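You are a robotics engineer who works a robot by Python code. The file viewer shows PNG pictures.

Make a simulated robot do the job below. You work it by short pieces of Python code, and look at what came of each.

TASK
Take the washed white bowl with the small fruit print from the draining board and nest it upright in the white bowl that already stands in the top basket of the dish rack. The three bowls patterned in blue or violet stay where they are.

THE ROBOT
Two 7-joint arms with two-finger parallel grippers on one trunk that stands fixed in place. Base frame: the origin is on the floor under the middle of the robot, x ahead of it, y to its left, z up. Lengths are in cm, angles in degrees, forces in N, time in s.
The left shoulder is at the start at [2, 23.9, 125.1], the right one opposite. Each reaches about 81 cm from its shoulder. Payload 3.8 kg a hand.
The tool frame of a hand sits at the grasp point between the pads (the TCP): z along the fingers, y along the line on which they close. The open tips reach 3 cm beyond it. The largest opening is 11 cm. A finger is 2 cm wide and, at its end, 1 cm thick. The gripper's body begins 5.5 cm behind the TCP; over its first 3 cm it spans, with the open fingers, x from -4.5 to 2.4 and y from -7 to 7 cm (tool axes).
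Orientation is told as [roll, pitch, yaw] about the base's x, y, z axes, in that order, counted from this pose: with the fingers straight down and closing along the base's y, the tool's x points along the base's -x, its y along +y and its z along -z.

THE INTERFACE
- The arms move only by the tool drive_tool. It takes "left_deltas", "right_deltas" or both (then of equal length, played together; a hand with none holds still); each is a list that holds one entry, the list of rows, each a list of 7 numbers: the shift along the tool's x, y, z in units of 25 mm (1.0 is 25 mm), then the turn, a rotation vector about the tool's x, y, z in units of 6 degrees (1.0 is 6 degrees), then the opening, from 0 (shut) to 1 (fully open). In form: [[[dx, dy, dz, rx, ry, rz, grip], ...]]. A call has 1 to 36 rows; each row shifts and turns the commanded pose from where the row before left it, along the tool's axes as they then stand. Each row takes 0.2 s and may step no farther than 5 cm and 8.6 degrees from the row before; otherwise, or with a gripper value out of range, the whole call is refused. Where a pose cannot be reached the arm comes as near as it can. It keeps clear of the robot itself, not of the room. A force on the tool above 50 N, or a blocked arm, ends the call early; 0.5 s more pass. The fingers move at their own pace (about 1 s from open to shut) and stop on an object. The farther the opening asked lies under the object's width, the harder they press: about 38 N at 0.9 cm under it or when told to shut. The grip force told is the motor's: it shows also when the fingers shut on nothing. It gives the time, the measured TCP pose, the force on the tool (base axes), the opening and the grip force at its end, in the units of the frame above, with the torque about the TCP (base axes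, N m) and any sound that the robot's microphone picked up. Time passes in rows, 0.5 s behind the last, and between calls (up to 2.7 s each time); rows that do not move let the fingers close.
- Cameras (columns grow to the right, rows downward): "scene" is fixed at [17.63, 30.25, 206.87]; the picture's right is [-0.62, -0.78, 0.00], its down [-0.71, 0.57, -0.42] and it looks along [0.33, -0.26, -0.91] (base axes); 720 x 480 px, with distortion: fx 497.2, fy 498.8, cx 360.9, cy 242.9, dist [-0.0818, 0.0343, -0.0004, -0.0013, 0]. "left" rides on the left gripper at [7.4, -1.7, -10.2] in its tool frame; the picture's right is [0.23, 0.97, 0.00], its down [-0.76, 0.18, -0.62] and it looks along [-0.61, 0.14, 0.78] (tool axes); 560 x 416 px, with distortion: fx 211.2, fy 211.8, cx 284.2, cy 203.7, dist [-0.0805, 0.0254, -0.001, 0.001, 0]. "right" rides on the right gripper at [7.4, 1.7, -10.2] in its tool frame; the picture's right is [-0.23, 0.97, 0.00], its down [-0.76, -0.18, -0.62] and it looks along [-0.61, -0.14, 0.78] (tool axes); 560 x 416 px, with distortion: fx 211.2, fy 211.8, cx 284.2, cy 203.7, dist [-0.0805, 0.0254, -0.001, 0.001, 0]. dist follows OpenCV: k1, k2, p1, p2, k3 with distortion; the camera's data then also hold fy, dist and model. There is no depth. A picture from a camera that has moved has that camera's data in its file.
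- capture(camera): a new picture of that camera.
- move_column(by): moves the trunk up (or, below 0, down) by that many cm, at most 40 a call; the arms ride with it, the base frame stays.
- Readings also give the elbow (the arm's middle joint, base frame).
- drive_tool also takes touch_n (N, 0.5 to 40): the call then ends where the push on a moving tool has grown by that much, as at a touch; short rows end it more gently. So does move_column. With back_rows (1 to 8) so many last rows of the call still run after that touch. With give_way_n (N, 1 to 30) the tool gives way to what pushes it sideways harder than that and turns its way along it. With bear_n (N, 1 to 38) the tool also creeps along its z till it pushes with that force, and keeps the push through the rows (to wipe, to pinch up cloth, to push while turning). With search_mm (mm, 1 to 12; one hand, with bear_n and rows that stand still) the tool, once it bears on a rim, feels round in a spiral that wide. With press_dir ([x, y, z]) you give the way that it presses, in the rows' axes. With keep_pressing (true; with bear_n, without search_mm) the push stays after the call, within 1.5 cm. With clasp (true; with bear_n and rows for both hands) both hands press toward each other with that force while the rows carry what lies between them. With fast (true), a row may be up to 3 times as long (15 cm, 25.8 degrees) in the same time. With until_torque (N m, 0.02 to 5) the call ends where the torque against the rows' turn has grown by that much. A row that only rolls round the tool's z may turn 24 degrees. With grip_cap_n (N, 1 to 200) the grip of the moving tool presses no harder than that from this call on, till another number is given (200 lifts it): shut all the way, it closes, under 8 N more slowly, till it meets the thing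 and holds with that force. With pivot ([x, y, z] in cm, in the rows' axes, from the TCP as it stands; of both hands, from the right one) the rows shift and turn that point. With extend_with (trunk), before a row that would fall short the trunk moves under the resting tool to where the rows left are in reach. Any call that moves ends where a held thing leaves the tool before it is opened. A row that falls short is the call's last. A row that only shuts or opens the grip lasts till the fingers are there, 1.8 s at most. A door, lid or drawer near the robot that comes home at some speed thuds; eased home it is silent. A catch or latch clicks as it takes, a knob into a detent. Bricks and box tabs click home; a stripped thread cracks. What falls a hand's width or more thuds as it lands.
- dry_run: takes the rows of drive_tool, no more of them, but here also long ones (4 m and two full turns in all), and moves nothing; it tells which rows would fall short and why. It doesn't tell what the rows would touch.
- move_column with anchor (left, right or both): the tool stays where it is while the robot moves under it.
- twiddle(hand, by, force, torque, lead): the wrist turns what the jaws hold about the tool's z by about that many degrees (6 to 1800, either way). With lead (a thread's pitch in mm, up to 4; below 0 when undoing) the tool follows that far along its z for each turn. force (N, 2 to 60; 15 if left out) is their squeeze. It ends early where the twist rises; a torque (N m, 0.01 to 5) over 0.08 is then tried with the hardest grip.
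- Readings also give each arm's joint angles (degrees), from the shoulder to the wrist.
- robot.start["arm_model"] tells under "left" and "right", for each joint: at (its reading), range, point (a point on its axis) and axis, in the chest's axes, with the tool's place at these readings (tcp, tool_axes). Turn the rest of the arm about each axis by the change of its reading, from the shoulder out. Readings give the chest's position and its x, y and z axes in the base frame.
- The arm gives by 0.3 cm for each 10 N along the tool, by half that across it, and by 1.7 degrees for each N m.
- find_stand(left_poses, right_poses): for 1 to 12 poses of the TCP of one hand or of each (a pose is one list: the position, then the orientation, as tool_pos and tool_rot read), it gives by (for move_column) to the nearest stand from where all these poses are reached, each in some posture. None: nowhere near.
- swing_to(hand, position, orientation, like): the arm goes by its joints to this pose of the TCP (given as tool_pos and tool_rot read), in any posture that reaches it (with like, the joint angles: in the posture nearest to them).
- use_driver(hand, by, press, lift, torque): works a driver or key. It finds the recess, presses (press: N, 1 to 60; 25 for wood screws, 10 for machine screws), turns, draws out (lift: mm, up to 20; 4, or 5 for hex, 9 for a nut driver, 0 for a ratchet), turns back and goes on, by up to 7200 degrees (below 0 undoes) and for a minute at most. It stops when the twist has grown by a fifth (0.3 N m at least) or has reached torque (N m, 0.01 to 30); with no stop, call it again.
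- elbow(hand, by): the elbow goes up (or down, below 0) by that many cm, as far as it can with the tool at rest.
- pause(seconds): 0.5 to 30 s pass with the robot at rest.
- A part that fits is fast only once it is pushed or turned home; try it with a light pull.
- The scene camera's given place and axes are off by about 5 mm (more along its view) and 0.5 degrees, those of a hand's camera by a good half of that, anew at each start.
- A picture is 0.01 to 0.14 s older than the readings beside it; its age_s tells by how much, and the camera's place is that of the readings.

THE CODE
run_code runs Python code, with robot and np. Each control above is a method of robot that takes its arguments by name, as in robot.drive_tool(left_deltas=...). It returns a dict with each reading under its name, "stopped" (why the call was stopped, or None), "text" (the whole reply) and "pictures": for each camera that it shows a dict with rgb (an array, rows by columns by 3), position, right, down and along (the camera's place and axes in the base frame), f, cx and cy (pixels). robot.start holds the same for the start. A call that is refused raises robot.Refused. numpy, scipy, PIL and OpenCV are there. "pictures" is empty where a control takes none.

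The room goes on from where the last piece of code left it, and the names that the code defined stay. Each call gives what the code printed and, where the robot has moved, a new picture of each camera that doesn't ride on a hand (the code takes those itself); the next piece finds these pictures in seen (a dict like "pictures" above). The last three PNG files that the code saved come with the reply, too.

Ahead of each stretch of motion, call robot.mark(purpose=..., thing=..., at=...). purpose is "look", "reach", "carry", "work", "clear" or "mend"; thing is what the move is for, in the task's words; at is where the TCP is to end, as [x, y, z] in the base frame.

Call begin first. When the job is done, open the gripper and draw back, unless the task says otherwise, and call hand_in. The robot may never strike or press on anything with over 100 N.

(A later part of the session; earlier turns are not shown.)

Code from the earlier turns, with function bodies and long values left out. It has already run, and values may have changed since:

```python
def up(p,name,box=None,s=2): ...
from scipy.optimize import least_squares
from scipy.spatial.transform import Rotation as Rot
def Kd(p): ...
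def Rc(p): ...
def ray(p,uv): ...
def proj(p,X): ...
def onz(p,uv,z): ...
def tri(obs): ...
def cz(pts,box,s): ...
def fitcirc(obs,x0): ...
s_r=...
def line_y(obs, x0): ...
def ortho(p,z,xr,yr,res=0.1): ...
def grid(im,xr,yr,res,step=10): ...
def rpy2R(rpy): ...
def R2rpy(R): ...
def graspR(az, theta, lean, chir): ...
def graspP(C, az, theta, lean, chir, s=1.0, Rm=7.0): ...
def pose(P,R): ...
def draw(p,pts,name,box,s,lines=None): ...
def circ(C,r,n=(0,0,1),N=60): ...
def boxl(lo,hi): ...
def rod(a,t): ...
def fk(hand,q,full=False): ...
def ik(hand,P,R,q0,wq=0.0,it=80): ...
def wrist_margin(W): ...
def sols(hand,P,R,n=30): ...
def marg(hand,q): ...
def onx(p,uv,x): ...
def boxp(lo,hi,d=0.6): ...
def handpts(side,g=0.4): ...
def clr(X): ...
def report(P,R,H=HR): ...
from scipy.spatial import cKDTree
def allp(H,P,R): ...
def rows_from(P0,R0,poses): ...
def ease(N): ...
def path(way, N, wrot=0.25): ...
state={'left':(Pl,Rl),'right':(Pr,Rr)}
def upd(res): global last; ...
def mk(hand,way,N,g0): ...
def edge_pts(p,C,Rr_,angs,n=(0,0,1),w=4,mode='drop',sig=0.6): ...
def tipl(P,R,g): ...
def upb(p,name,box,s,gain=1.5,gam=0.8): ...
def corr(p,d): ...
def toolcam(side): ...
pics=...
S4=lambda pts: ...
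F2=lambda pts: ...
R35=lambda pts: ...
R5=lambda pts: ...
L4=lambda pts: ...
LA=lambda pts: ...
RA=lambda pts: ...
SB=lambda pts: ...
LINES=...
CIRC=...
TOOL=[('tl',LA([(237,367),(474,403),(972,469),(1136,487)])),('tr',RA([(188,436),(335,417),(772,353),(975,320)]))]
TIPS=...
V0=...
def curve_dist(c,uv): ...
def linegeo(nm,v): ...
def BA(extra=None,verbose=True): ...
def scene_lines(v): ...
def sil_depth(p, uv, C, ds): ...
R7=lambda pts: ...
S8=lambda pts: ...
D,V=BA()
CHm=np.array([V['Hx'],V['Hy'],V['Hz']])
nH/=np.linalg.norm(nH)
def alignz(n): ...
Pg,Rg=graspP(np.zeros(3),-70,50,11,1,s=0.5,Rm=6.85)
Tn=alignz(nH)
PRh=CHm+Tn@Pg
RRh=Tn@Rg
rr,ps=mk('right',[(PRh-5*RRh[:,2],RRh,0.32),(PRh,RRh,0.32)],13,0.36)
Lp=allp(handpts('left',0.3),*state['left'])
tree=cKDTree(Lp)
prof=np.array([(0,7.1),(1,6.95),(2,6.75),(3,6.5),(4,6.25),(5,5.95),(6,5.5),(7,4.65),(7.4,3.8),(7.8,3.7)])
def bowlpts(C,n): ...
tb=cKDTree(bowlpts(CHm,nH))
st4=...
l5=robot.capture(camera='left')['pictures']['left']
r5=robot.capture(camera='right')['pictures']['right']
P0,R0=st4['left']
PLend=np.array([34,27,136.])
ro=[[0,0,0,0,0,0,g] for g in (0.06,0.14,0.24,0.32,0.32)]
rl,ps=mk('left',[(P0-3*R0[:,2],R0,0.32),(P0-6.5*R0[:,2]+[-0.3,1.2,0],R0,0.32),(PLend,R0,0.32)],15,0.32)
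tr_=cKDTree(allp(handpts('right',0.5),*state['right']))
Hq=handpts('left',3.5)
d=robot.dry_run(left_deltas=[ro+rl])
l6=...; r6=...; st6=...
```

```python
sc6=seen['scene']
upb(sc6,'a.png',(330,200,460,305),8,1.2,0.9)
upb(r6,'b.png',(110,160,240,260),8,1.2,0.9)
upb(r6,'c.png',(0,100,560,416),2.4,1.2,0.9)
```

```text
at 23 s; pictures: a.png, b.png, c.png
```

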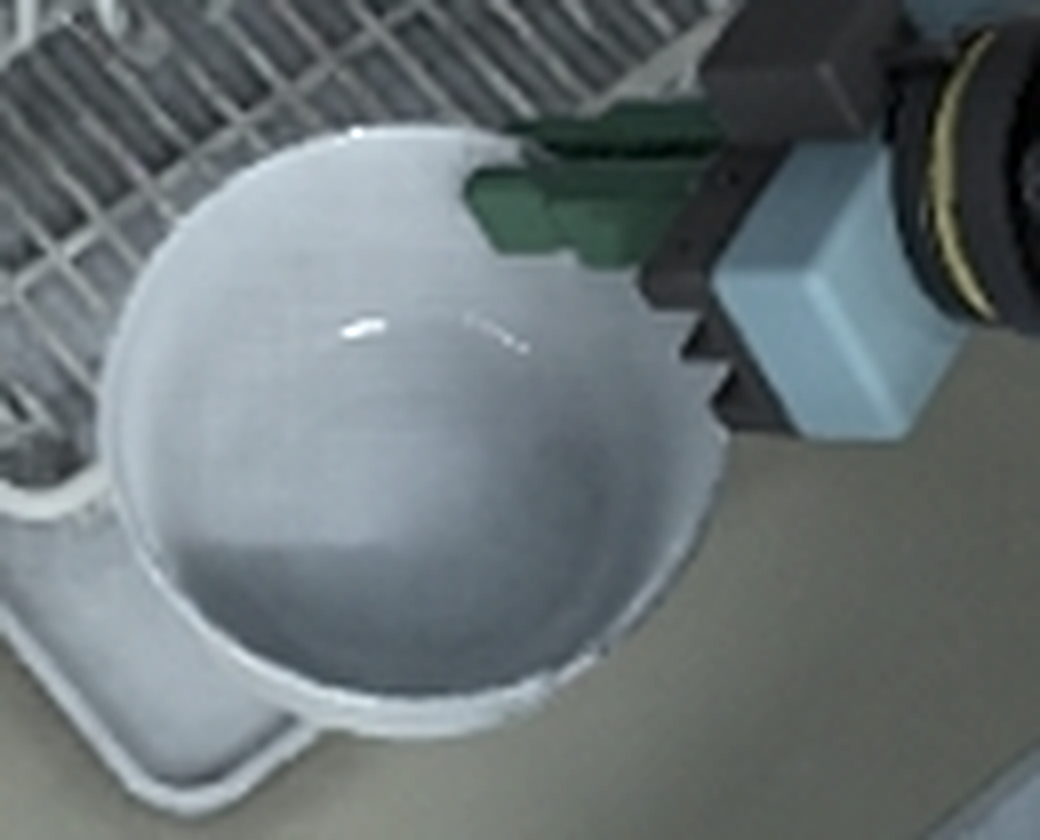

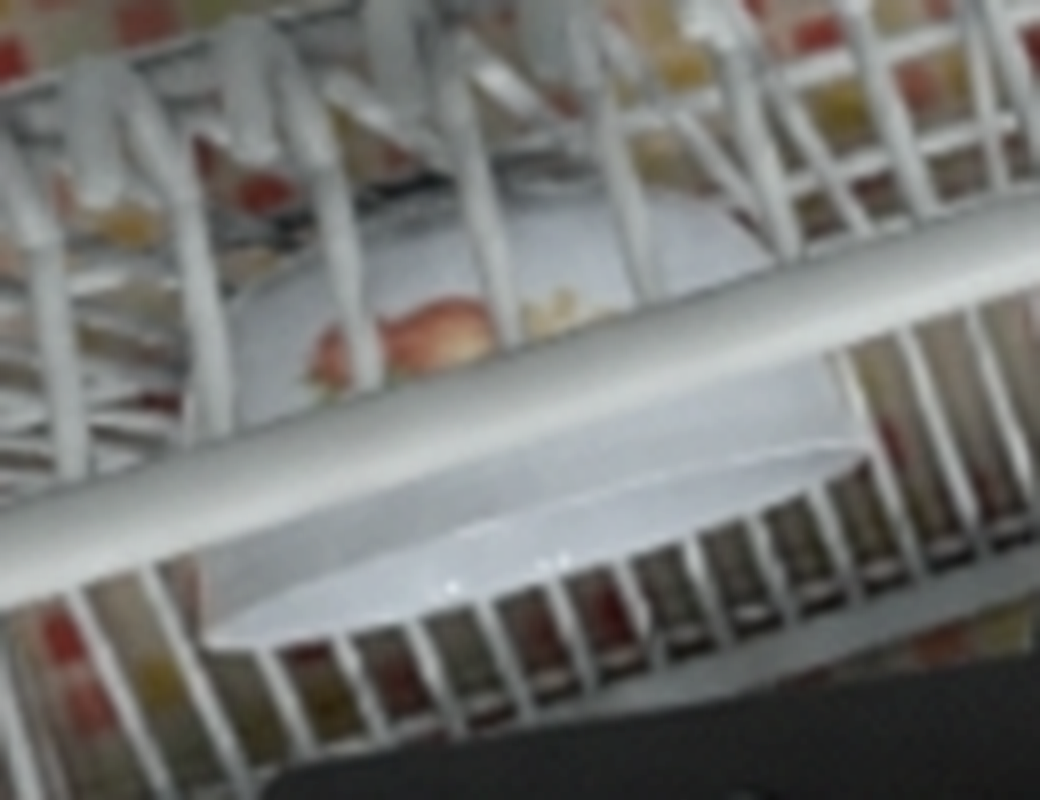

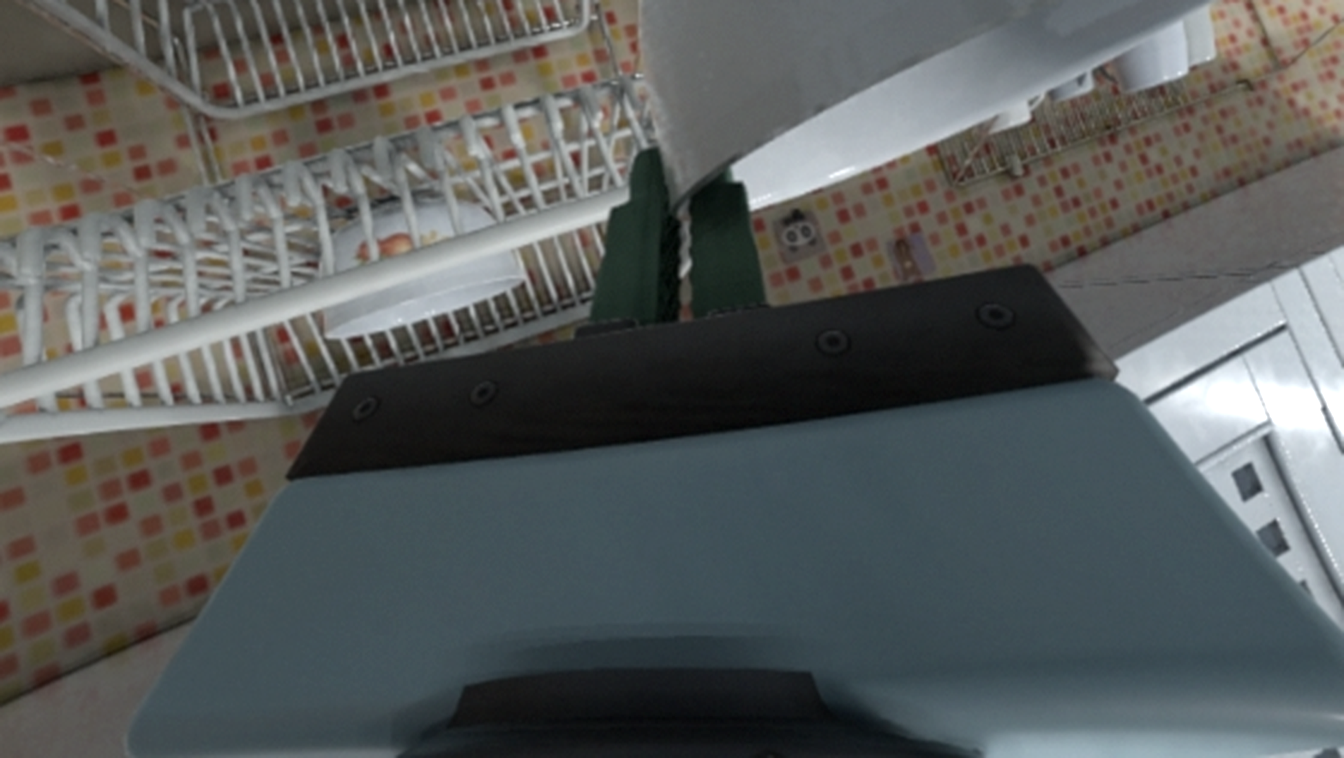

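```python
pics.update(l6=(l6,'L'),r6=(r6,'R')); pics.pop('l2',None)
R26=lambda pts:cz(pts,(100,0),2.6); R24=lambda pts:cz(pts,(0,100),2.4); R8=lambda pts:cz(pts,(110,160),8)
CIRC['G']={'s':cz([(98,420),(112,335),(160,240),(240,168),(340,128),(410,123),(490,135),(727,445),(710,525),(665,600),(600,660),(500,700),(410,710),(310,696),(215,645),(140,568),(108,495)],(330,200),8),
 'r6':R26([(500,452),(600,395),(700,345),(820,283),(950,226),(1060,185),(1130,169),(1158,176),(1135,205),(1080,245),(950,318),(820,382),(700,435),(620,468),(565,484)]),
 'l6':F2([(58,5),(95,78),(150,148),(200,187),(250,206),(292,198),(318,168),(331,115),(329,50),(318,3)])}
CIRC['B']['r6']=R8([(203,638),(260,600),(380,555),(500,517),(620,481),(740,452),(830,438),(872,448),(830,478),(720,525),(580,570),(440,610),(310,642),(230,650)])
LINES['railF'][3]['r6']=np.vstack([R8([(10,562),(520,392),(1030,237)]),R24([(10,385),(615,203)])])
LINES['railF'][3]['l6']=F2([(5,100),(90,172),(165,238)])
LINES['railL'][3]['l6']=F2([(180,297),(140,368),(100,440)])
LINES['cab'][3]['r6']=R24([(1120,360),(1230,304),(1340,247)])
LINES['cab'][3]['l6']=F2([(2,682),(53,701)])
V0.update(V); V0.update(Gx=43.2,Gy=5.2,Gz=125.3,Gnx=0,Gny=0)
hp=[k for k in pics if k[0] in 'lr']
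for k in hp:
    for j in range(6): V0[f'_{k}{j}']=0.
def BA(verbose=True):
    names=list(V0); x0=np.r_[D['S'],D['L'],D['R'],[V0[k] for k in names]]
    def res(x,tag=False):
        D={'S':x[:6],'L':x[6:12],'R':x[12:18]}; v=dict(zip(names,x[18:])); out=[]
        own=lambda k:np.array([v.get(f'_{k}{j}',0.) for j in range(6)])
        C={k:corr(p,D[c]+own(k)) for k,(p,c) in pics.items()}
        out.append(('prior',np.r_[D['S']/[.35,.35,.7,.35,.35,.35],D['L']/([.22,.22,.45]+[.22]*3),D['R']/([.22,.22,.45]+[.22]*3),v['yaw']/0.5,(v['tx']-0.97)/0.06,(v['tz']-2.92)/0.1,v['tg']/0.05]))
        out.append(('own',np.array([v[k] for k in names if k[0]=='_'])/0.09))
        for nm,(axn,a,zn,obs) in LINES.items():
            X0,dr=linegeo(nm,v)
            for k,uv in obs.items():
                n=np.cross(X0-C[k]['position'],dr); n/=np.linalg.norm(n)
                out.append((nm+k,ray(C[k],uv)@n*C[k]['f']/1.0))
        for nm,obs in CIRC.items():
            n=(np.radians(v.get(nm+'nx',0)),np.radians(v.get(nm+'ny',0)),1)
            cc=circ((v[nm+'x'],v[nm+'y'],v[nm+'z']),v.get(nm+'r',v['Ar']),n,N=181)
            for k,uv in obs.items():
                out.append((nm+k,curve_dist(proj(C[k],cc),uv)/(0.6 if k=='s' else 0.9)))
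        for k,uv in TOOL:
            X=[(v['sx'],y,v['sz']) for y in (-v['sy2'],-v['sy1'],v['sy1'],v['sy2'])]
            out.append(('scr'+k,(proj(C[k],X)-uv).ravel()/0.7))
        for k,g,uv in TIPS:
            h=g/2+v['tg']; X=[(v['tx'],-h,v['tz']),(v['tx'],h,v['tz']),(-v['tx'],-h,v['tz']),(-v['tx'],h,v['tz'])]
            e=(proj(C[k],X)-uv).ravel(); out.append(('tip'+k,e[~np.isnan(e)]/0.8))
        return out if tag else np.concatenate([o for _,o in out])
    s=least_squares(res,x0,loss='soft_l1',f_scale=1.5,max_nfev=25)
    sd=np.sqrt(np.diag(np.linalg.inv(s.jac.T@s.jac)))
    if verbose:
        print('S',s.x[:6],'L',s.x[6:12],'R',s.x[12:18])
        print({k:(round(float(a),2),round(float(b),2)) for k,a,b in zip(names,s.x[18:],sd[18:]) if k[0]!='_'})
        print({k:round(float(np.sqrt(np.mean(o**2))),1) for k,o in res(s.x,True)})
    return {'S':s.x[:6],'L':s.x[6:12],'R':s.x[12:18]},dict(zip(names,s.x[18:]))
D,V=BA()
PR6,RR6=st6['right']
CG=np.array([V['Gx'],V['Gy'],V['Gz']]); nG=np.array([np.radians(V['Gnx']),np.radians(V['Gny']),1]); nG/=np.linalg.norm(nG)
cT=RR6.T@(CG-PR6); nT=RR6.T@nG
print('in right tool',cT,nT,'planned',-Rg.T@Pg,Rg.T@[0,0,1])
```

```text
S [-0.04  0.4  -0.2  -0.02  0.08 -0.29] L [-0.4  -0.19  0.2   0.11 -0.15 -0.15] R [-0.04  0.19 -0.77 -0.12 -0.03  0.06]
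{'railx': (59.6, 0.18), 'railz': (121.83, 0.13), 'raily1': (6.55, 0.13), 'raily0': (-37.12, 0.27), 'lowx': (58.82, 0.35), 'lowz': (88.45, 0.59), 'lowy1': (6.18, 0.15), 'lowy0': (-36.79, 0.33), 'cabx': (63.28, 0.21), 'cabz': (144.21, 0.14), 'sinky': (24.88, 0.14), 'ctz': (82.16, 0.31), 'ctrx': (34.48, 0.2), 'yaw': (-0.01, 0.17), 'Ax': (52.45, 0.11), 'Ay': (35.5, 0.1), 'Az': (89.89, 0.16), 'Ar': (7.08, 0.03), 'Bx': (71.83, 0.21), 'By': (-15.39, 0.14), 'Bz': (122.88, 0.13), 'Br': (7.0, 0.05), 'sx': (2.29, 0.07), 'sz': (-6.53, 0.11), 'sy1': (2.52, 0.03), 'sy2': (4.6, 0.06), 'tx': (0.95, 0.02), 'tz': (2.86, 0.09), 'tg': (0.1, 0.03), 'slope': (9.03, 0.67), 'ryaw': (-0.01, 0.27), 'lslope': (8.24, 1.54), 'Bnx': (-0.23, 0.44), 'Bny': (0.39, 0.46), 'Hx': (43.42, 0.09), 'Hy': (5.25, 0.07), 'Hz': (125.4, 0.11), 'Hnx': (-0.22, 0.37), 'Hny': (1.8, 0.42), 'Gx': (43.08, 0.09), 'Gy': (5.21, 0.08), 'Gz': (125.39, 0.11), 'Gnx': (-0.88, 0.26), 'Gny': (1.52, 0.24)}
{'prior': 0.9, 'own': 0.4, 'railFs': 0.4, 'railFr1': 0.9, 'railFl0': 0.5, 'railFl3': 1.5, 'railFr6': 0.5, 'railFl6': 0.9, 'railLs': 0.3, 'railLr1': 0.9, 'railLl6': 0.3, 'railRs': 0.6, 'railRr1': 0.6, 'railRl0': 0.5, 'lowFs': 0.7, 'lowFr1': 0.2, 'lowFl0': 0.5, 'lowFr0': 0.4, 'lowLs': 0.2, 'lowLr1': 0.2, 'lowLr0': 0.2, 'lowLl0': 0.5, 'lowRs': 0.2, 'lowRr1': 0.5, 'lowRr0': 0.3, 'lowRl0': 0.5, 'cabs': 0.1, 'cabl0': 0.5, 'cabr0': 0.5, 'cabr1': 1.8, 'cabr6': 0.6, 'cabl6': 0.1, 'sinkRs': 0.8, 'sinkRl0': 1.1, 'sinkRr0': 0.3, 'sinkRr1': 0.5, 'sinkRl1': 0.5, 'ctrFs': 0.3, 'ctrFl1': 0.6, 'As': 0.6, 'Al0': 0.8, 'Ar0': 0.5, 'Al1': 0.6, 'Bs': 0.6, 'Br1': 0.3, 'Bl3': 0.1, 'Br6': 0.5, 'Hr3': 0.5, 'Hs': 0.6, 'Hl3': 0.4, 'Gs': 0.4, 'Gr6': 1.0, 'Gl6': 1.7, 'scrtl': 0.3, 'scrtr': 0.1, 'tiptl': 0.3, 'tiptr': 0.7}
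in right tool [0.56 6.67 1.74] [-0.74  0.19 -0.64] planned [0.39 6.72 2.07] [-0.75  0.19 -0.63]
at 23 s; pictures: none, as the robot has not moved
```

```python
P,R=st6['right']; q=last['right_joint angles']
_,_,pts,axs=fk('right',q,True); ax=axs[5]; W=P-19*R[:,2]
lines=[circ(W+3.5*ax,3.5,ax),circ(W-3.5*ax,3.5,ax),P+boxl((-2.4,-5.5,-10),(2.4,5.5,-5.5))@R.T,P+boxl((-4.5,-1.8,-12.5),(-2.4,1.8,-7))@R.T,circ(P-10*R[:,2],3.2,R[:,2]),circ(P-16*R[:,2],3.2,R[:,2])]
draw(corr(sc6,D['S']),[P,W],'a.png',(380,170,540,290),7,lines)
upb(sc6,'b.png',(380,170,540,290),7,1.5,0.75)
```

```text
at 23 s; pictures: a.png, b.png
```

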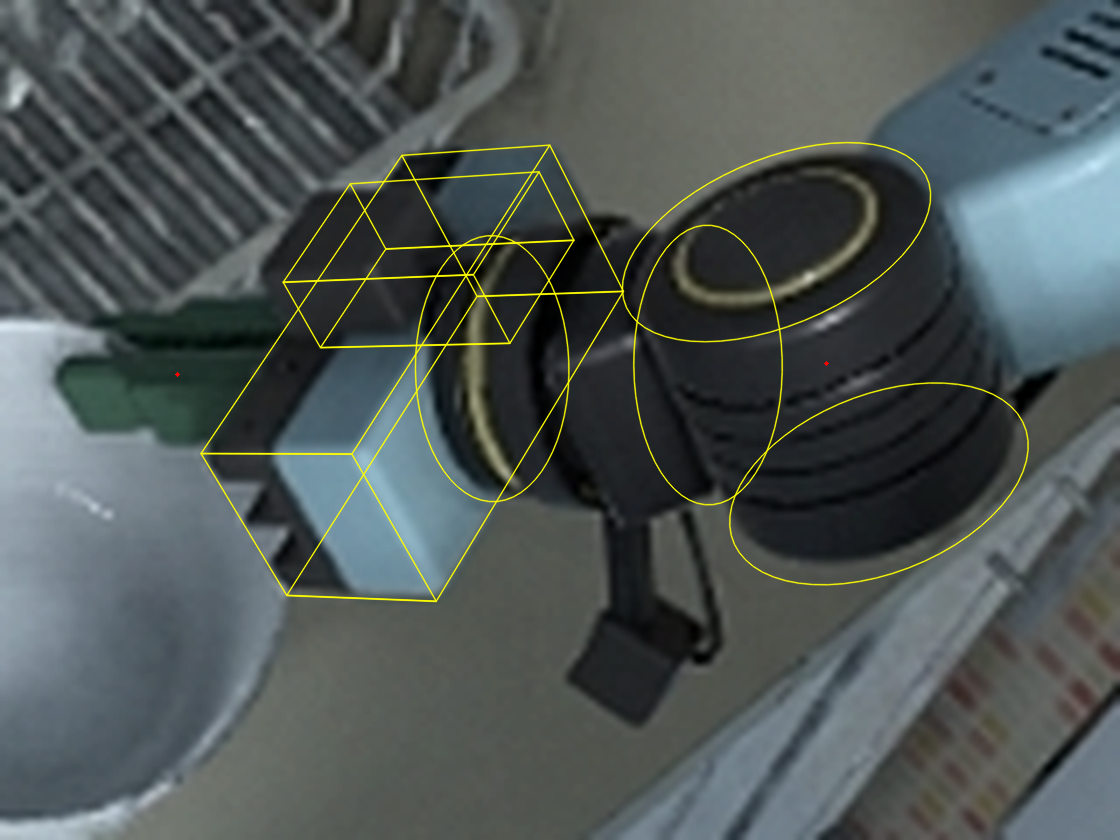

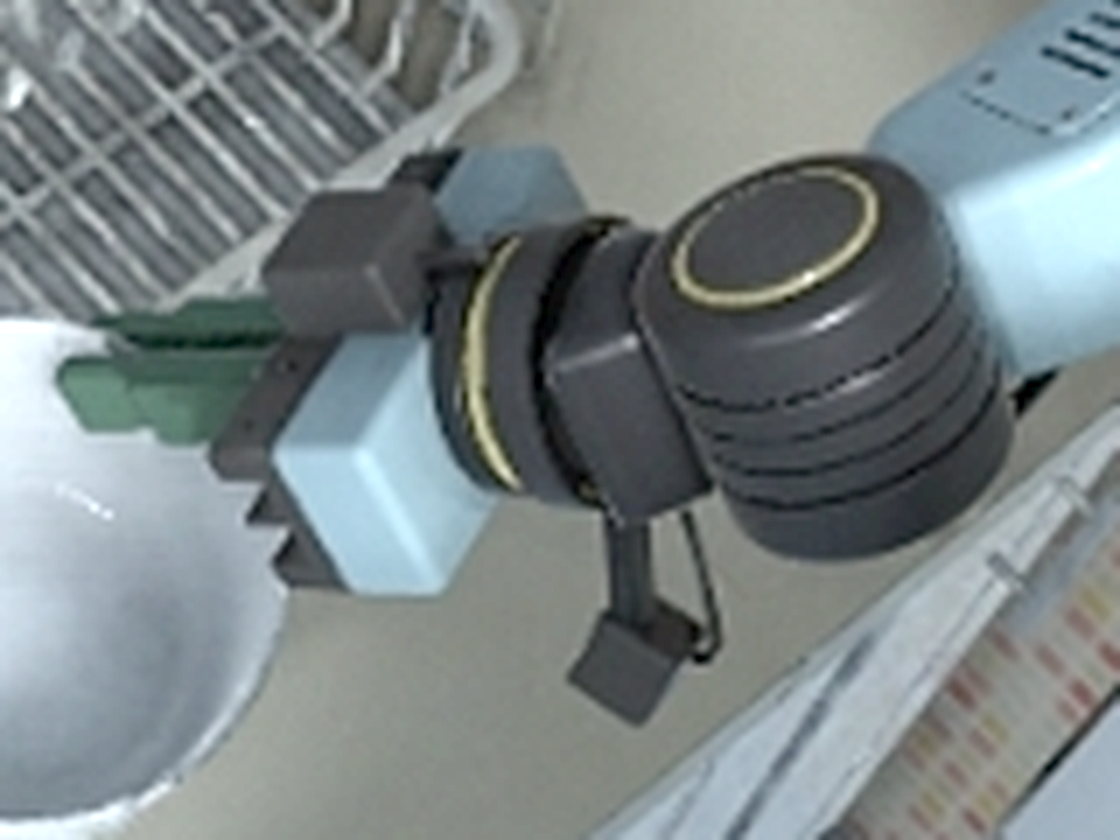

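```python
HR=handpts('right',0.5); HR['conn']=boxp((-4.6,-1.8,-10),(-2.4,1.8,-6))
ENV=dict(rail=(59.6,121.85,0.8),cab=(63.25,144.1))
CB0=np.array([V['Bx'],V['By'],V['Bz']])
Rlev=alignz(nG).T@RR6
def toolfor(C,dyaw):
    R=Rot.from_euler('z',dyaw,degrees=True).as_matrix()@Rlev; return np.array(C)-R@cT,R
for dy in (-35,-40,-45,-50,-55,-60):
    print(dy,report(*toolfor(CB0+[0,0,1.8],dy),HR)[0],[report(*toolfor(CB0+d,dy),HR)[1] for d in ([-2.5,0,9.3],[-1,0,8.8],[0,0,8],[0,0,6.5])])
DY=-48
tB=cKDTree(bowlpts(CB0,[0,0,1]))
wp=[(np.array([48.5,-3.5,131.3]),-19),(np.array([57,-12,133.0]),-40),(np.array([65,-15.1,132.7]),DY),(CB0+[-2.0,0,9.3],DY),(CB0+[-0.3,0,8.2],DY),(CB0+[0,0,6.9],DY)]
way=[toolfor(C,y)+(0,) for C,y in wp]
rr,ps=mk('right',way,30,0)
for P,R,g in ps:
    C=P+R@cT; n=R@nT; bp=bowlpts(C,n)
    print(C,'bowl-rail %.1f bowl-cab %.1f bowl-bowl %.1f'%(*clr(bp),tB.query(bp)[0].min()),report(P,R,HR))
print(robot.dry_run(right_deltas=[rr])['text'])
```

```text
-35 ('cam', 2.9) [('conn', 1.8), ('conn', 2.0), ('conn', 2.8), ('wrist', 3.9)]
-40 ('cam', 3.0) [('conn', 2.1), ('conn', 2.0), ('conn', 2.8), ('conn', 4.3)]
-45 ('cam', 3.0) [('conn', 2.3), ('conn', 2.0), ('conn', 2.8), ('conn', 4.3)]
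-50 ('cam', 3.0) [('conn', 2.6), ('conn', 2.1), ('conn', 2.8), ('conn', 4.3)]
-55 ('cam', 2.8) [('conn', 2.7), ('conn', 2.2), ('conn', 2.8), ('conn', 4.3)]
-60 ('cam', 2.7) [('body', 2.7), ('conn', 2.3), ('conn', 2.8), ('conn', 4.3)]
right max step cm/deg 1.94 4.18
[ 43.11   5.13 125.46] bowl-rail 9.1 bowl-cab 22.7 bowl-bowl 21.3 (('fing', 11.4), ('conn', 22.2))
[ 43.21   4.9  125.67] bowl-rail 9.0 bowl-cab 22.4 bowl-bowl 21.1 (('fing', 11.4), ('conn', 22.1))
[ 43.38   4.51 126.03] bowl-rail 8.9 bowl-cab 22.1 bowl-bowl 20.8 (('fing', 11.5), ('conn', 21.9))
[ 43.63   3.97 126.5 ] bowl-rail 8.8 bowl-cab 21.5 bowl-bowl 20.3 (('fing', 11.5), ('conn', 21.6))
[ 43.97   3.29 127.09] bowl-rail 8.6 bowl-cab 20.9 bowl-bowl 19.8 (('fing', 11.5), ('conn', 21.2))
[ 44.41   2.48 127.77] bowl-rail 8.3 bowl-cab 20.1 bowl-bowl 19.1 (('fing', 11.5), ('conn', 20.8))
[ 44.97   1.54 128.5 ] bowl-rail 8.0 bowl-cab 19.2 bowl-bowl 18.3 (('fing', 11.6), ('conn', 20.3))
[ 45.64   0.48 129.26] bowl-rail 7.6 bowl-cab 18.2 bowl-bowl 17.3 (('fing', 11.6), ('conn', 19.8))
[ 46.43  -0.68 130.  ] bowl-rail 7.1 bowl-cab 17.1 bowl-bowl 16.3 (('fing', 11.6), ('conn', 19.2))
[ 47.34  -1.95 130.68] bowl-rail 6.5 bowl-cab 16.1 bowl-bowl 15.1 (('fing', 11.6), ('conn', 18.6))
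[ 48.34  -3.29 131.23] bowl-rail 5.9 bowl-cab 15.1 bowl-bowl 13.8 (('fing', 11.4), ('conn', 17.9))
[ 49.49  -4.76 131.68] bowl-rail 5.2 bowl-cab 14.1 bowl-bowl 12.3 (('fing', 11.2), ('conn', 17.1))
[ 50.86  -6.38 132.11] bowl-rail 4.4 bowl-cab 13.1 bowl-bowl 10.7 (('fing', 10.9), ('conn', 16.1))
[ 52.4   -8.06 132.49] bowl-rail 3.7 bowl-cab 12.2 bowl-bowl 8.9 (('fing', 10.4), ('conn', 14.9))
[ 54.05  -9.69 132.78] bowl-rail 2.8 bowl-cab 11.5 bowl-bowl 7.2 (('fing', 9.9), ('conn', 13.6))
[ 55.75 -11.13 132.96] bowl-rail 2.5 bowl-cab 11.1 bowl-bowl 5.7 (('fing', 9.3), ('conn', 12.3))
[ 57.44 -12.27 133.  ] bowl-rail 2.5 bowl-cab 11.1 bowl-bowl 4.3 (('fing', 8.7), ('conn', 10.9))
[ 59.36 -13.28 132.96] bowl-rail 2.5 bowl-cab 11.1 bowl-bowl 2.9 (('fing', 8.1), ('body', 9.3))
[ 61.4  -14.16 132.89] bowl-rail 2.4 bowl-cab 11.2 bowl-bowl 2.2 (('fing', 7.7), ('body', 7.7))
[ 63.37 -14.8  132.79] bowl-rail 2.3 bowl-cab 11.3 bowl-bowl 2.1 (('fing', 7.6), ('conn', 6.1))
[ 65.1  -15.11 132.69] bowl-rail 2.7 bowl-cab 11.4 bowl-bowl 2.0 (('fing', 7.8), ('conn', 4.9))
[ 66.7  -15.25 132.59] bowl-rail 3.7 bowl-cab 11.5 bowl-bowl 1.9 (('fing', 8.3), ('conn', 3.9))
[ 68.19 -15.35 132.45] bowl-rail 4.5 bowl-cab 11.7 bowl-bowl 1.8 (('fing', 9.0), ('conn', 3.0))
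[ 69.46 -15.39 132.26] bowl-rail 5.4 bowl-cab 11.8 bowl-bowl 1.9 (('fing', 9.6), ('conn', 2.3))
[ 70.53 -15.39 131.93] bowl-rail 6.0 bowl-cab 12.2 bowl-bowl 2.4 (('fing', 9.8), ('conn', 1.9))
[ 71.34 -15.39 131.35] bowl-rail 6.4 bowl-cab 12.8 bowl-bowl 2.4 (('cam', 9.2), ('conn', 2.3))
[ 71.65 -15.39 130.79] bowl-rail 6.4 bowl-cab 13.3 bowl-bowl 2.3 (('cam', 8.6), ('conn', 2.9))
[ 71.79 -15.39 130.26] bowl-rail 6.3 bowl-cab 13.8 bowl-bowl 2.1 (('cam', 8.0), ('conn', 3.4))
[ 71.82 -15.39 129.91] bowl-rail 6.2 bowl-cab 14.2 bowl-bowl 1.9 (('cam', 7.7), ('conn', 3.7))
[ 71.83 -15.39 129.78] bowl-rail 6.1 bowl-cab 14.3 bowl-bowl 1.8 (('cam', 7.6), ('conn', 3.9))
every row is in reach
at 23 s; pictures: scene
```

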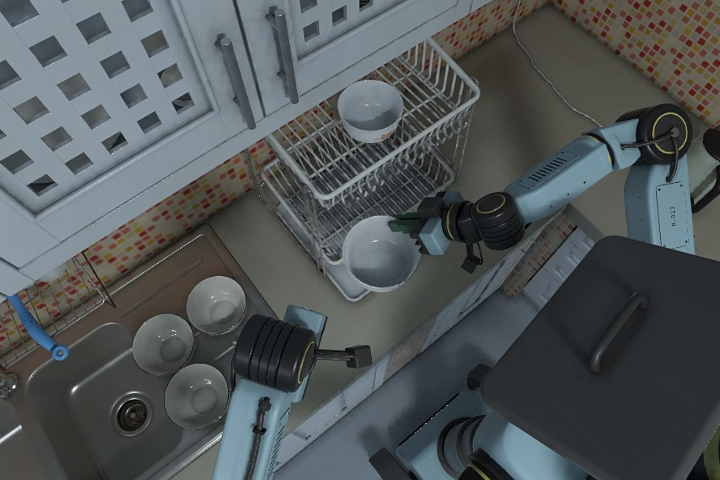

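```python
print(sil_depth(corr(r6,D['R']),R8([(330,218),(400,188),(450,176),(540,168)]),CB0,np.array([7,7.5,8,8.5,9])))
Pc,Rcmd=st4['right']          # unloaded reading = commanded pose
dR=RR6.T@Rcmd; dP=Pc-PR6      # sag under the bowl's weight
cmd=lambda P,R:(P+dP,R@dR)
psc=[cmd(P,R)+(0.,) for P,R,g in ps]
rr=rows_from(Pc,Rcmd,psc)+[[0,0,0,0,0,0,0.]]*2
Pend,Rend=toolfor(CB0+[0,0,1.8],DY)
robot.mark(purpose='carry',thing='white bowl with the small fruit print',at=[float(v) for v in Pend])
upd(robot.drive_tool(right_deltas=[rr]))
P,R=state['right']; print('want',pose(*ps[-1][:2]),'bowl now',P+R@cT,R@nT)
l7=robot.capture(camera='left')['pictures']['left']; r7=robot.capture(camera='right')['pictures']['right']; sc7=robot.capture(camera='scene')['pictures']['scene']; st7=dict(state)
draw(corr(r7,D['R']),[],'r7.png',(0,0,560,416),2,[circ(P+R@cT,7.08,R@nT),circ(CB0,7.0)]); 
draw(corr(sc7,D['S']),[],'s7.png',(310,40,480,210),6,[circ(P+R@cT,7.08,R@nT),circ(CB0,7.0)])
```

```text
[[4.87 3.64 2.81 2.79 3.58]
 [5.3  3.78 2.34 1.24 1.58]
 [5.3  3.74 2.18 0.62 0.95]
 [4.89 3.46 2.27 1.85 2.61]]
t: 29.9
left_tool_pos: [34.03, 26.85, 136.07]
left_tool_rot: [-12.4, 0.5, 35.0]
left_ft_force: [0.3, 0.8, 0.2]
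left_mean force: [-0.03, 0.42, -0.23]
left_ft_torque: [0.01, 0.0, 0.03]
left_grip_width: 3.49
left_grip_force: 0.0
left_joint angles: [136.1, 58.7, -91.9, 105.2, 126.3, -105.7, 90.6]
left_elbow: [15.16, 49.74, 138.78]
right_tool_pos: [67.58, -20.9, 130.4]
right_tool_rot: [17.1, -48.0, -40.5]
right_ft_force: [1.2, 0.0, -3.6]
right_mean force: [0.1, -0.24, -2.02]
right_ft_torque: [-0.12, 0.12, 0.01]
right_grip_width: 0.52
right_grip_force: 38.7
right_joint angles: [119.5, 22.4, -110.9, 66.6, -106.4, 68.2, -99.4]
right_elbow: [29.31, -33.8, 139.57]
right joints allow a turn about the tool's z of: [280.0, -70.0]
trunk travel left (down, up): [-34.8, 22.2]
chest position: [-0.03, 0.11, 125.18]
chest axes: [[1.0, 0.0, -0.0003], [0.0, 1.0, 0.0], [0.0003, 0.0, 1.0]]
want [67.785062386916, -21.001913175572966, 130.05757556639244, 16.360127899402784, -48.05934832000155, -40.139252786163794] bowl now [ 71.6  -15.27 130.19] [-0.   -0.01  1.  ]
at 30 s; pictures: scene, r7.png, s7.png
```

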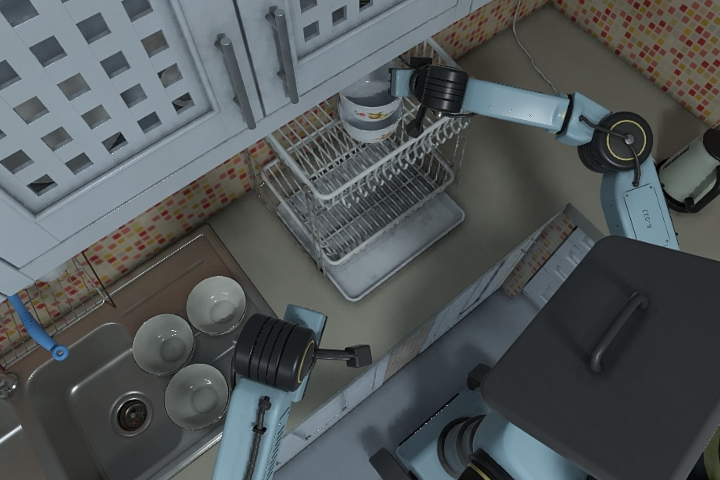

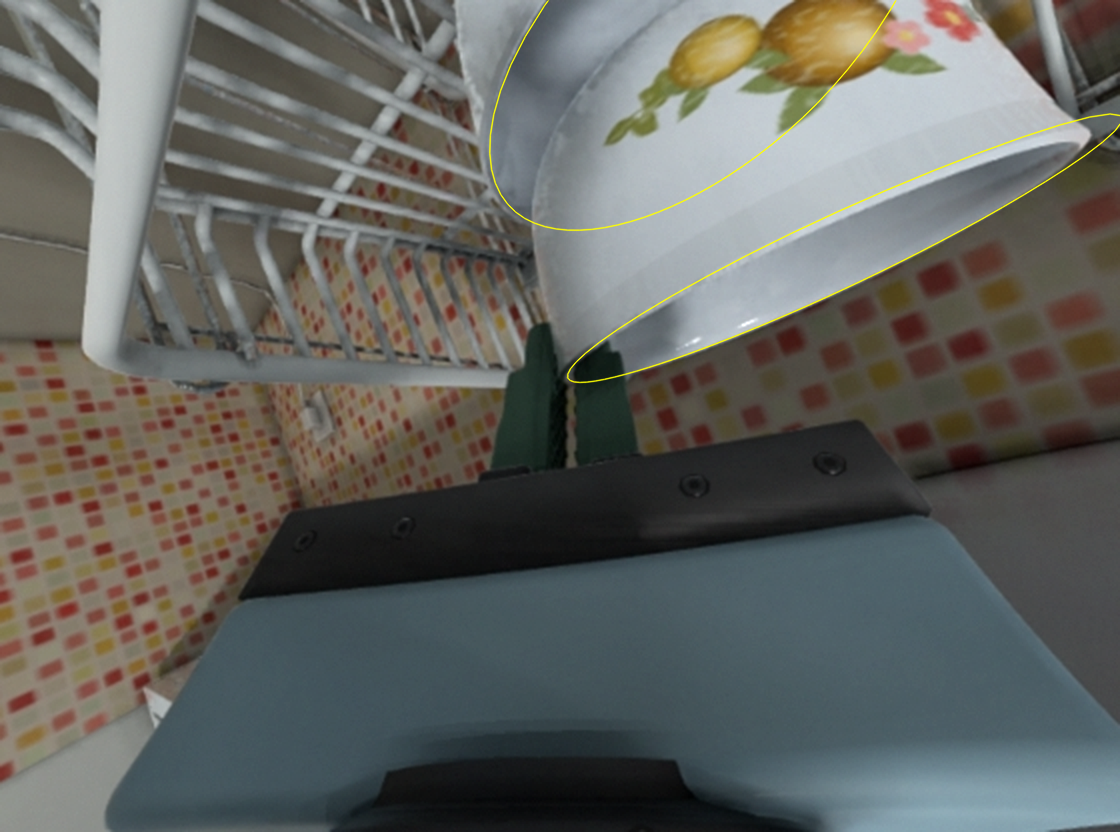

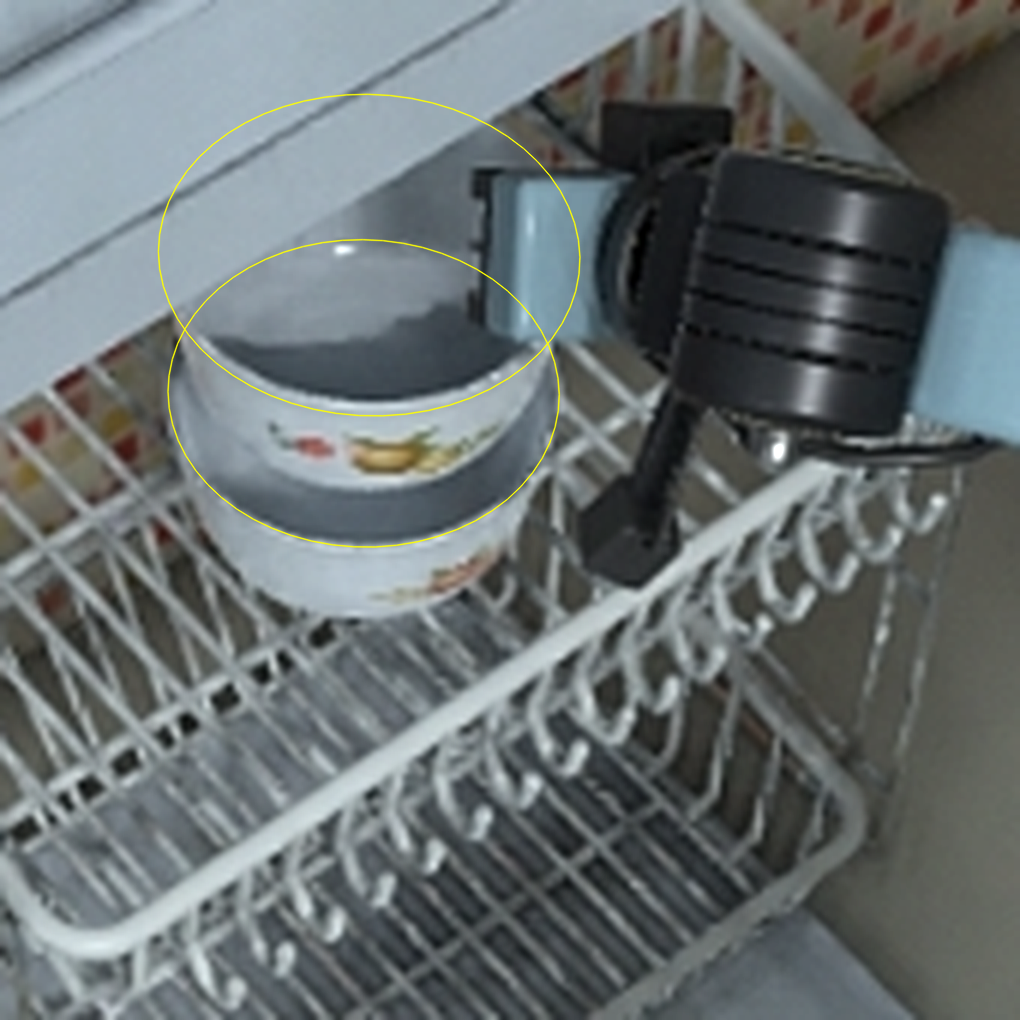

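```python
upb(r7,'a.png',(210,0,350,200),5,1.1,1.0)
upb(sc7,'b.png',(325,60,425,155),10,1.3,1.0)
upb(r7,'c.png',(260,30,560,210),4,1.1,1.0)
```

```text
at 30 s; pictures: a.png, b.png, c.png
```

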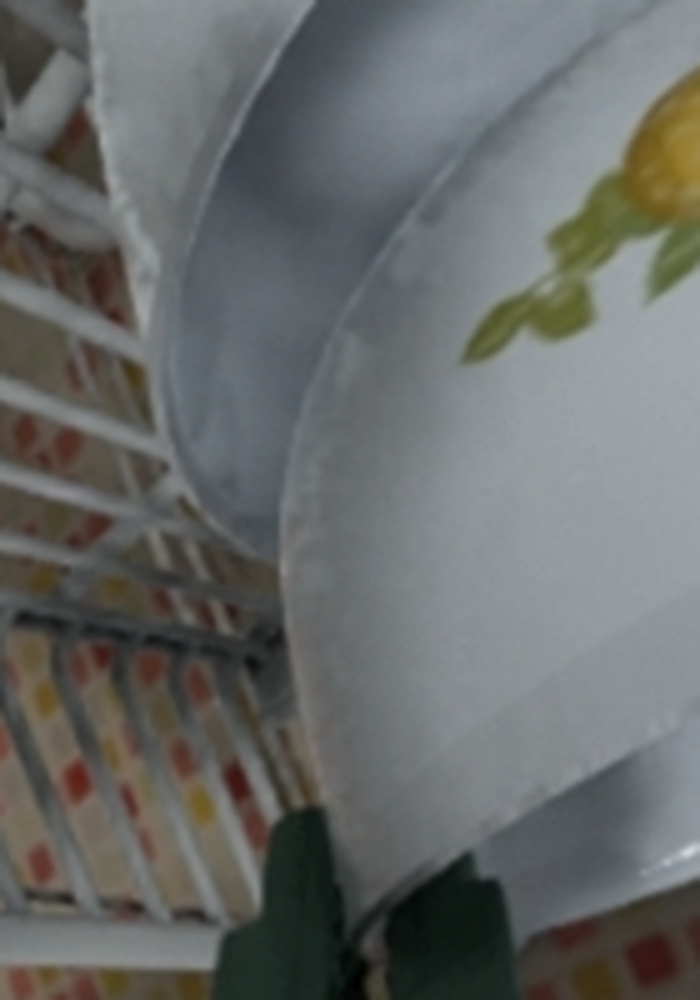

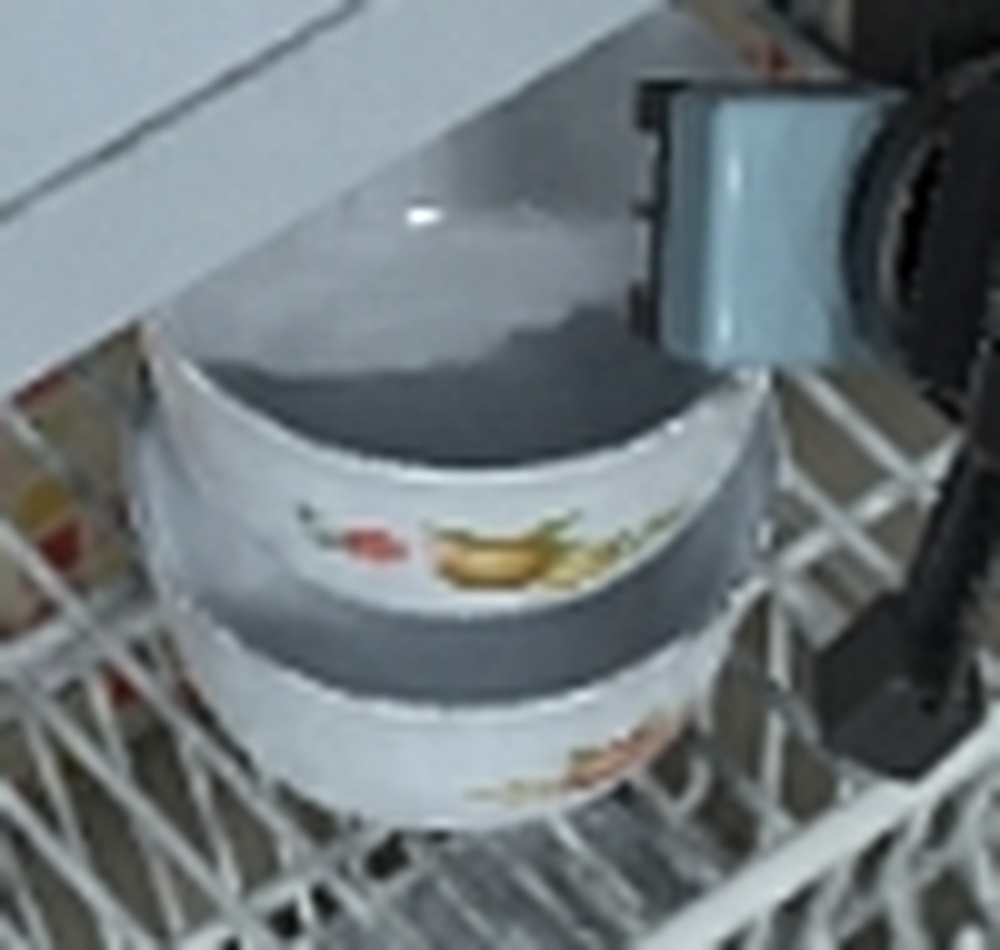

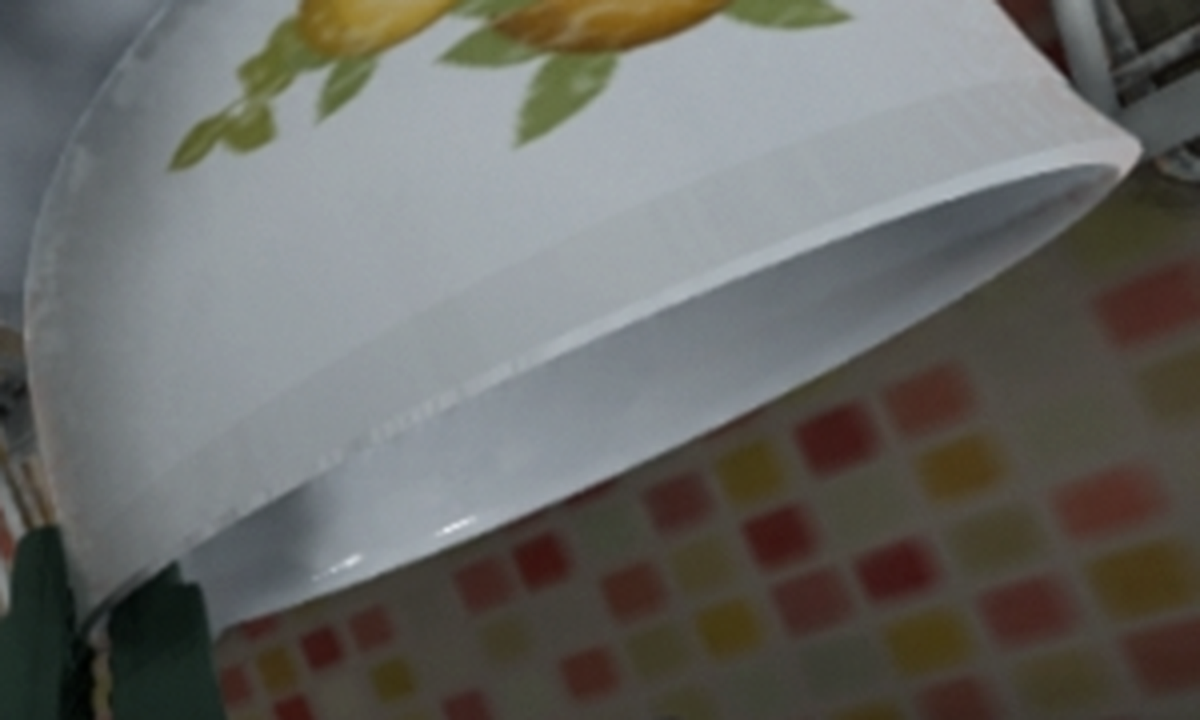

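```python
S10=lambda pts:cz(pts,(325,60),10)
obsH={'s':S10([(148,325),(200,392),(280,448),(380,480),(480,487),(580,473),(680,432),(765,365),(685,8),(745,58)]),
      'r':cz([(430,398),(600,315),(800,232),(1000,160),(1090,139),(1142,150),(1100,205),(950,305),(700,440),(450,548),(230,632)],(260,30),4)}
obsB={'s':np.vstack([S10([(127,470),(140,545),(190,622),(280,685),(380,715),(470,722),(580,703),(690,648),(760,565),(783,470)]),s_r[:6]]),
      'r':cz([(288,3),(222,105),(178,200),(148,350),(158,435),(198,510),(268,565)],(210,0),5)}
P7,R7_=st7['right']; CH7=P7+R7_@cT; nH7=R7_@nT
def f(x):
    cams={'s':corr(sc7,D['S']),'r':corr(r7,D['R']+x[12:18])}
    o=[x[12:18]/[.15,.15,.25,.15,.15,.15],(x[:3]-CH7)/0.35,(x[3:6]-CB0)/0.3,[(x[6]-7.05)/0.08,(x[7]-x[6])/0.06],(x[8:10]-np.degrees(nH7[:2]))/1.0,x[10:12]/0.5]
    for k in 'sr':
        o.append(curve_dist(proj(cams[k],circ(x[:3],x[6],(*np.radians(x[8:10]),1),N=241)),obsH[k])/(0.5 if k=='s' else 1.2))
        o.append(curve_dist(proj(cams[k],circ(x[3:6],x[7],(*np.radians(x[10:12]),1),N=241)),obsB[k])/(0.5 if k=='s' else 1.2))
    return np.concatenate(o)
s=least_squares(f,np.r_[CH7,CB0,7.05,7.0,0,0,0,0,np.zeros(6)],loss='soft_l1'); x=s.x
cov=np.linalg.inv(s.jac.T@s.jac); A=np.c_[-np.eye(3),np.eye(3),np.zeros((3,12))]
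print('held',x[:3],'rack',x[3:6],'radii',x[6:8],'tilts',x[8:12],'cam',x[12:],'rms',np.std(s.fun))
print('offset',A@x,'+-',np.sqrt(np.diag(A@cov@A.T)),'before',CB0-CH7)
off=A@x
```

```text
held [ 71.76 -15.37 130.23] rack [ 71.74 -15.32 122.81] radii [7.1  7.11] tilts [-1.11 -0.09  0.13  0.32] cam [ 0.17 -0.06 -0.07  0.03  0.02  0.  ] rms 0.41313830989394995
offset [-0.02  0.05 -7.43] +- [0.16 0.13 0.2 ] before [ 0.22 -0.12 -7.3 ]
at 30 s; pictures: none, as the robot has not moved
```

```python
P0,R0=state['right']
steps=[0.2,0.4,0.55,0.55,0.55,0.5,0.4,0.3,0.2]+[0.11]*22
zs=np.cumsum(steps); fr=np.clip(zs/3,0,1)
poses=[]
for z,fq in zip(zs,fr):
    Rt=Rot.from_euler('y',0.6*fq,degrees=True).as_matrix()@R0
    C=P0+R0@cT+np.array([0.08*fq,0.0,-z]); poses.append((C-Rt@cT,Rt,0.))
rr=rows_from(P0,R0,poses)
robot.mark(purpose='carry',thing='white bowl with the small fruit print',at=[float(v) for v in P0+[0.1,0,-5.1]])
upd(robot.drive_tool(right_deltas=[rr],touch_n=3.0))
P,R=state['right']; print('went down',P0[2]-P[2],'rim gap',7.4-(P0[2]-P[2]),R@nT)
r8=robot.capture(camera='right')['pictures']['right']; sc8=robot.capture(camera='scene')['pictures']['scene']; st8=dict(state)
upb(r8,'a.png',(160,0,560,260),3,1.1,1.0); upb(sc8,'b.png',(325,60,425,155),10,1.3,1.0)
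```

```text
t: 34.9
left_tool_pos: [34.0, 26.85, 136.08]
left_tool_rot: [-12.4, 0.5, 35.0]
left_ft_force: [-0.4, 0.0, -0.8]
left_ft_torque: [0.0, -0.03, 0.02]
left_grip_width: 3.49
left_grip_force: 0.0
left_joint angles: [136.1, 58.7, -91.9, 105.2, 126.3, -105.7, 90.6]
left_elbow: [15.16, 49.74, 138.78]
right_tool_pos: [67.76, -21.04, 125.74]
right_tool_rot: [16.3, -48.1, -40.1]
right_ft_force: [-0.5, 0.6, -1.8]
right_ft_torque: [-0.15, 0.13, 0.04]
right_grip_width: 0.52
right_grip_force: 37.8
right_joint angles: [116.4, 23.5, -112.8, 70.8, -110.3, 66.3, -93.9]
right_elbow: [29.94, -34.2, 137.58]
right joints allow a turn about the tool's z of: [290.0, -80.0]
trunk travel left (down, up): [-34.8, 22.2]
chest position: [-0.05, 0.12, 125.18]
chest axes: [[1.0, 0.0, -0.0001], [0.0, 1.0, -0.0001], [0.0001, 0.0001, 1.0]]
stopped in row 22 (right hand): the force on the tool changed by as much as was asked; the commanded pose now lies on the row's line, as far along as the tool got
went down 4.660000000000011 rim gap 2.7399999999999896 [-0.  0.  1.]
at 35 s; pictures: scene, a.png, b.png
```

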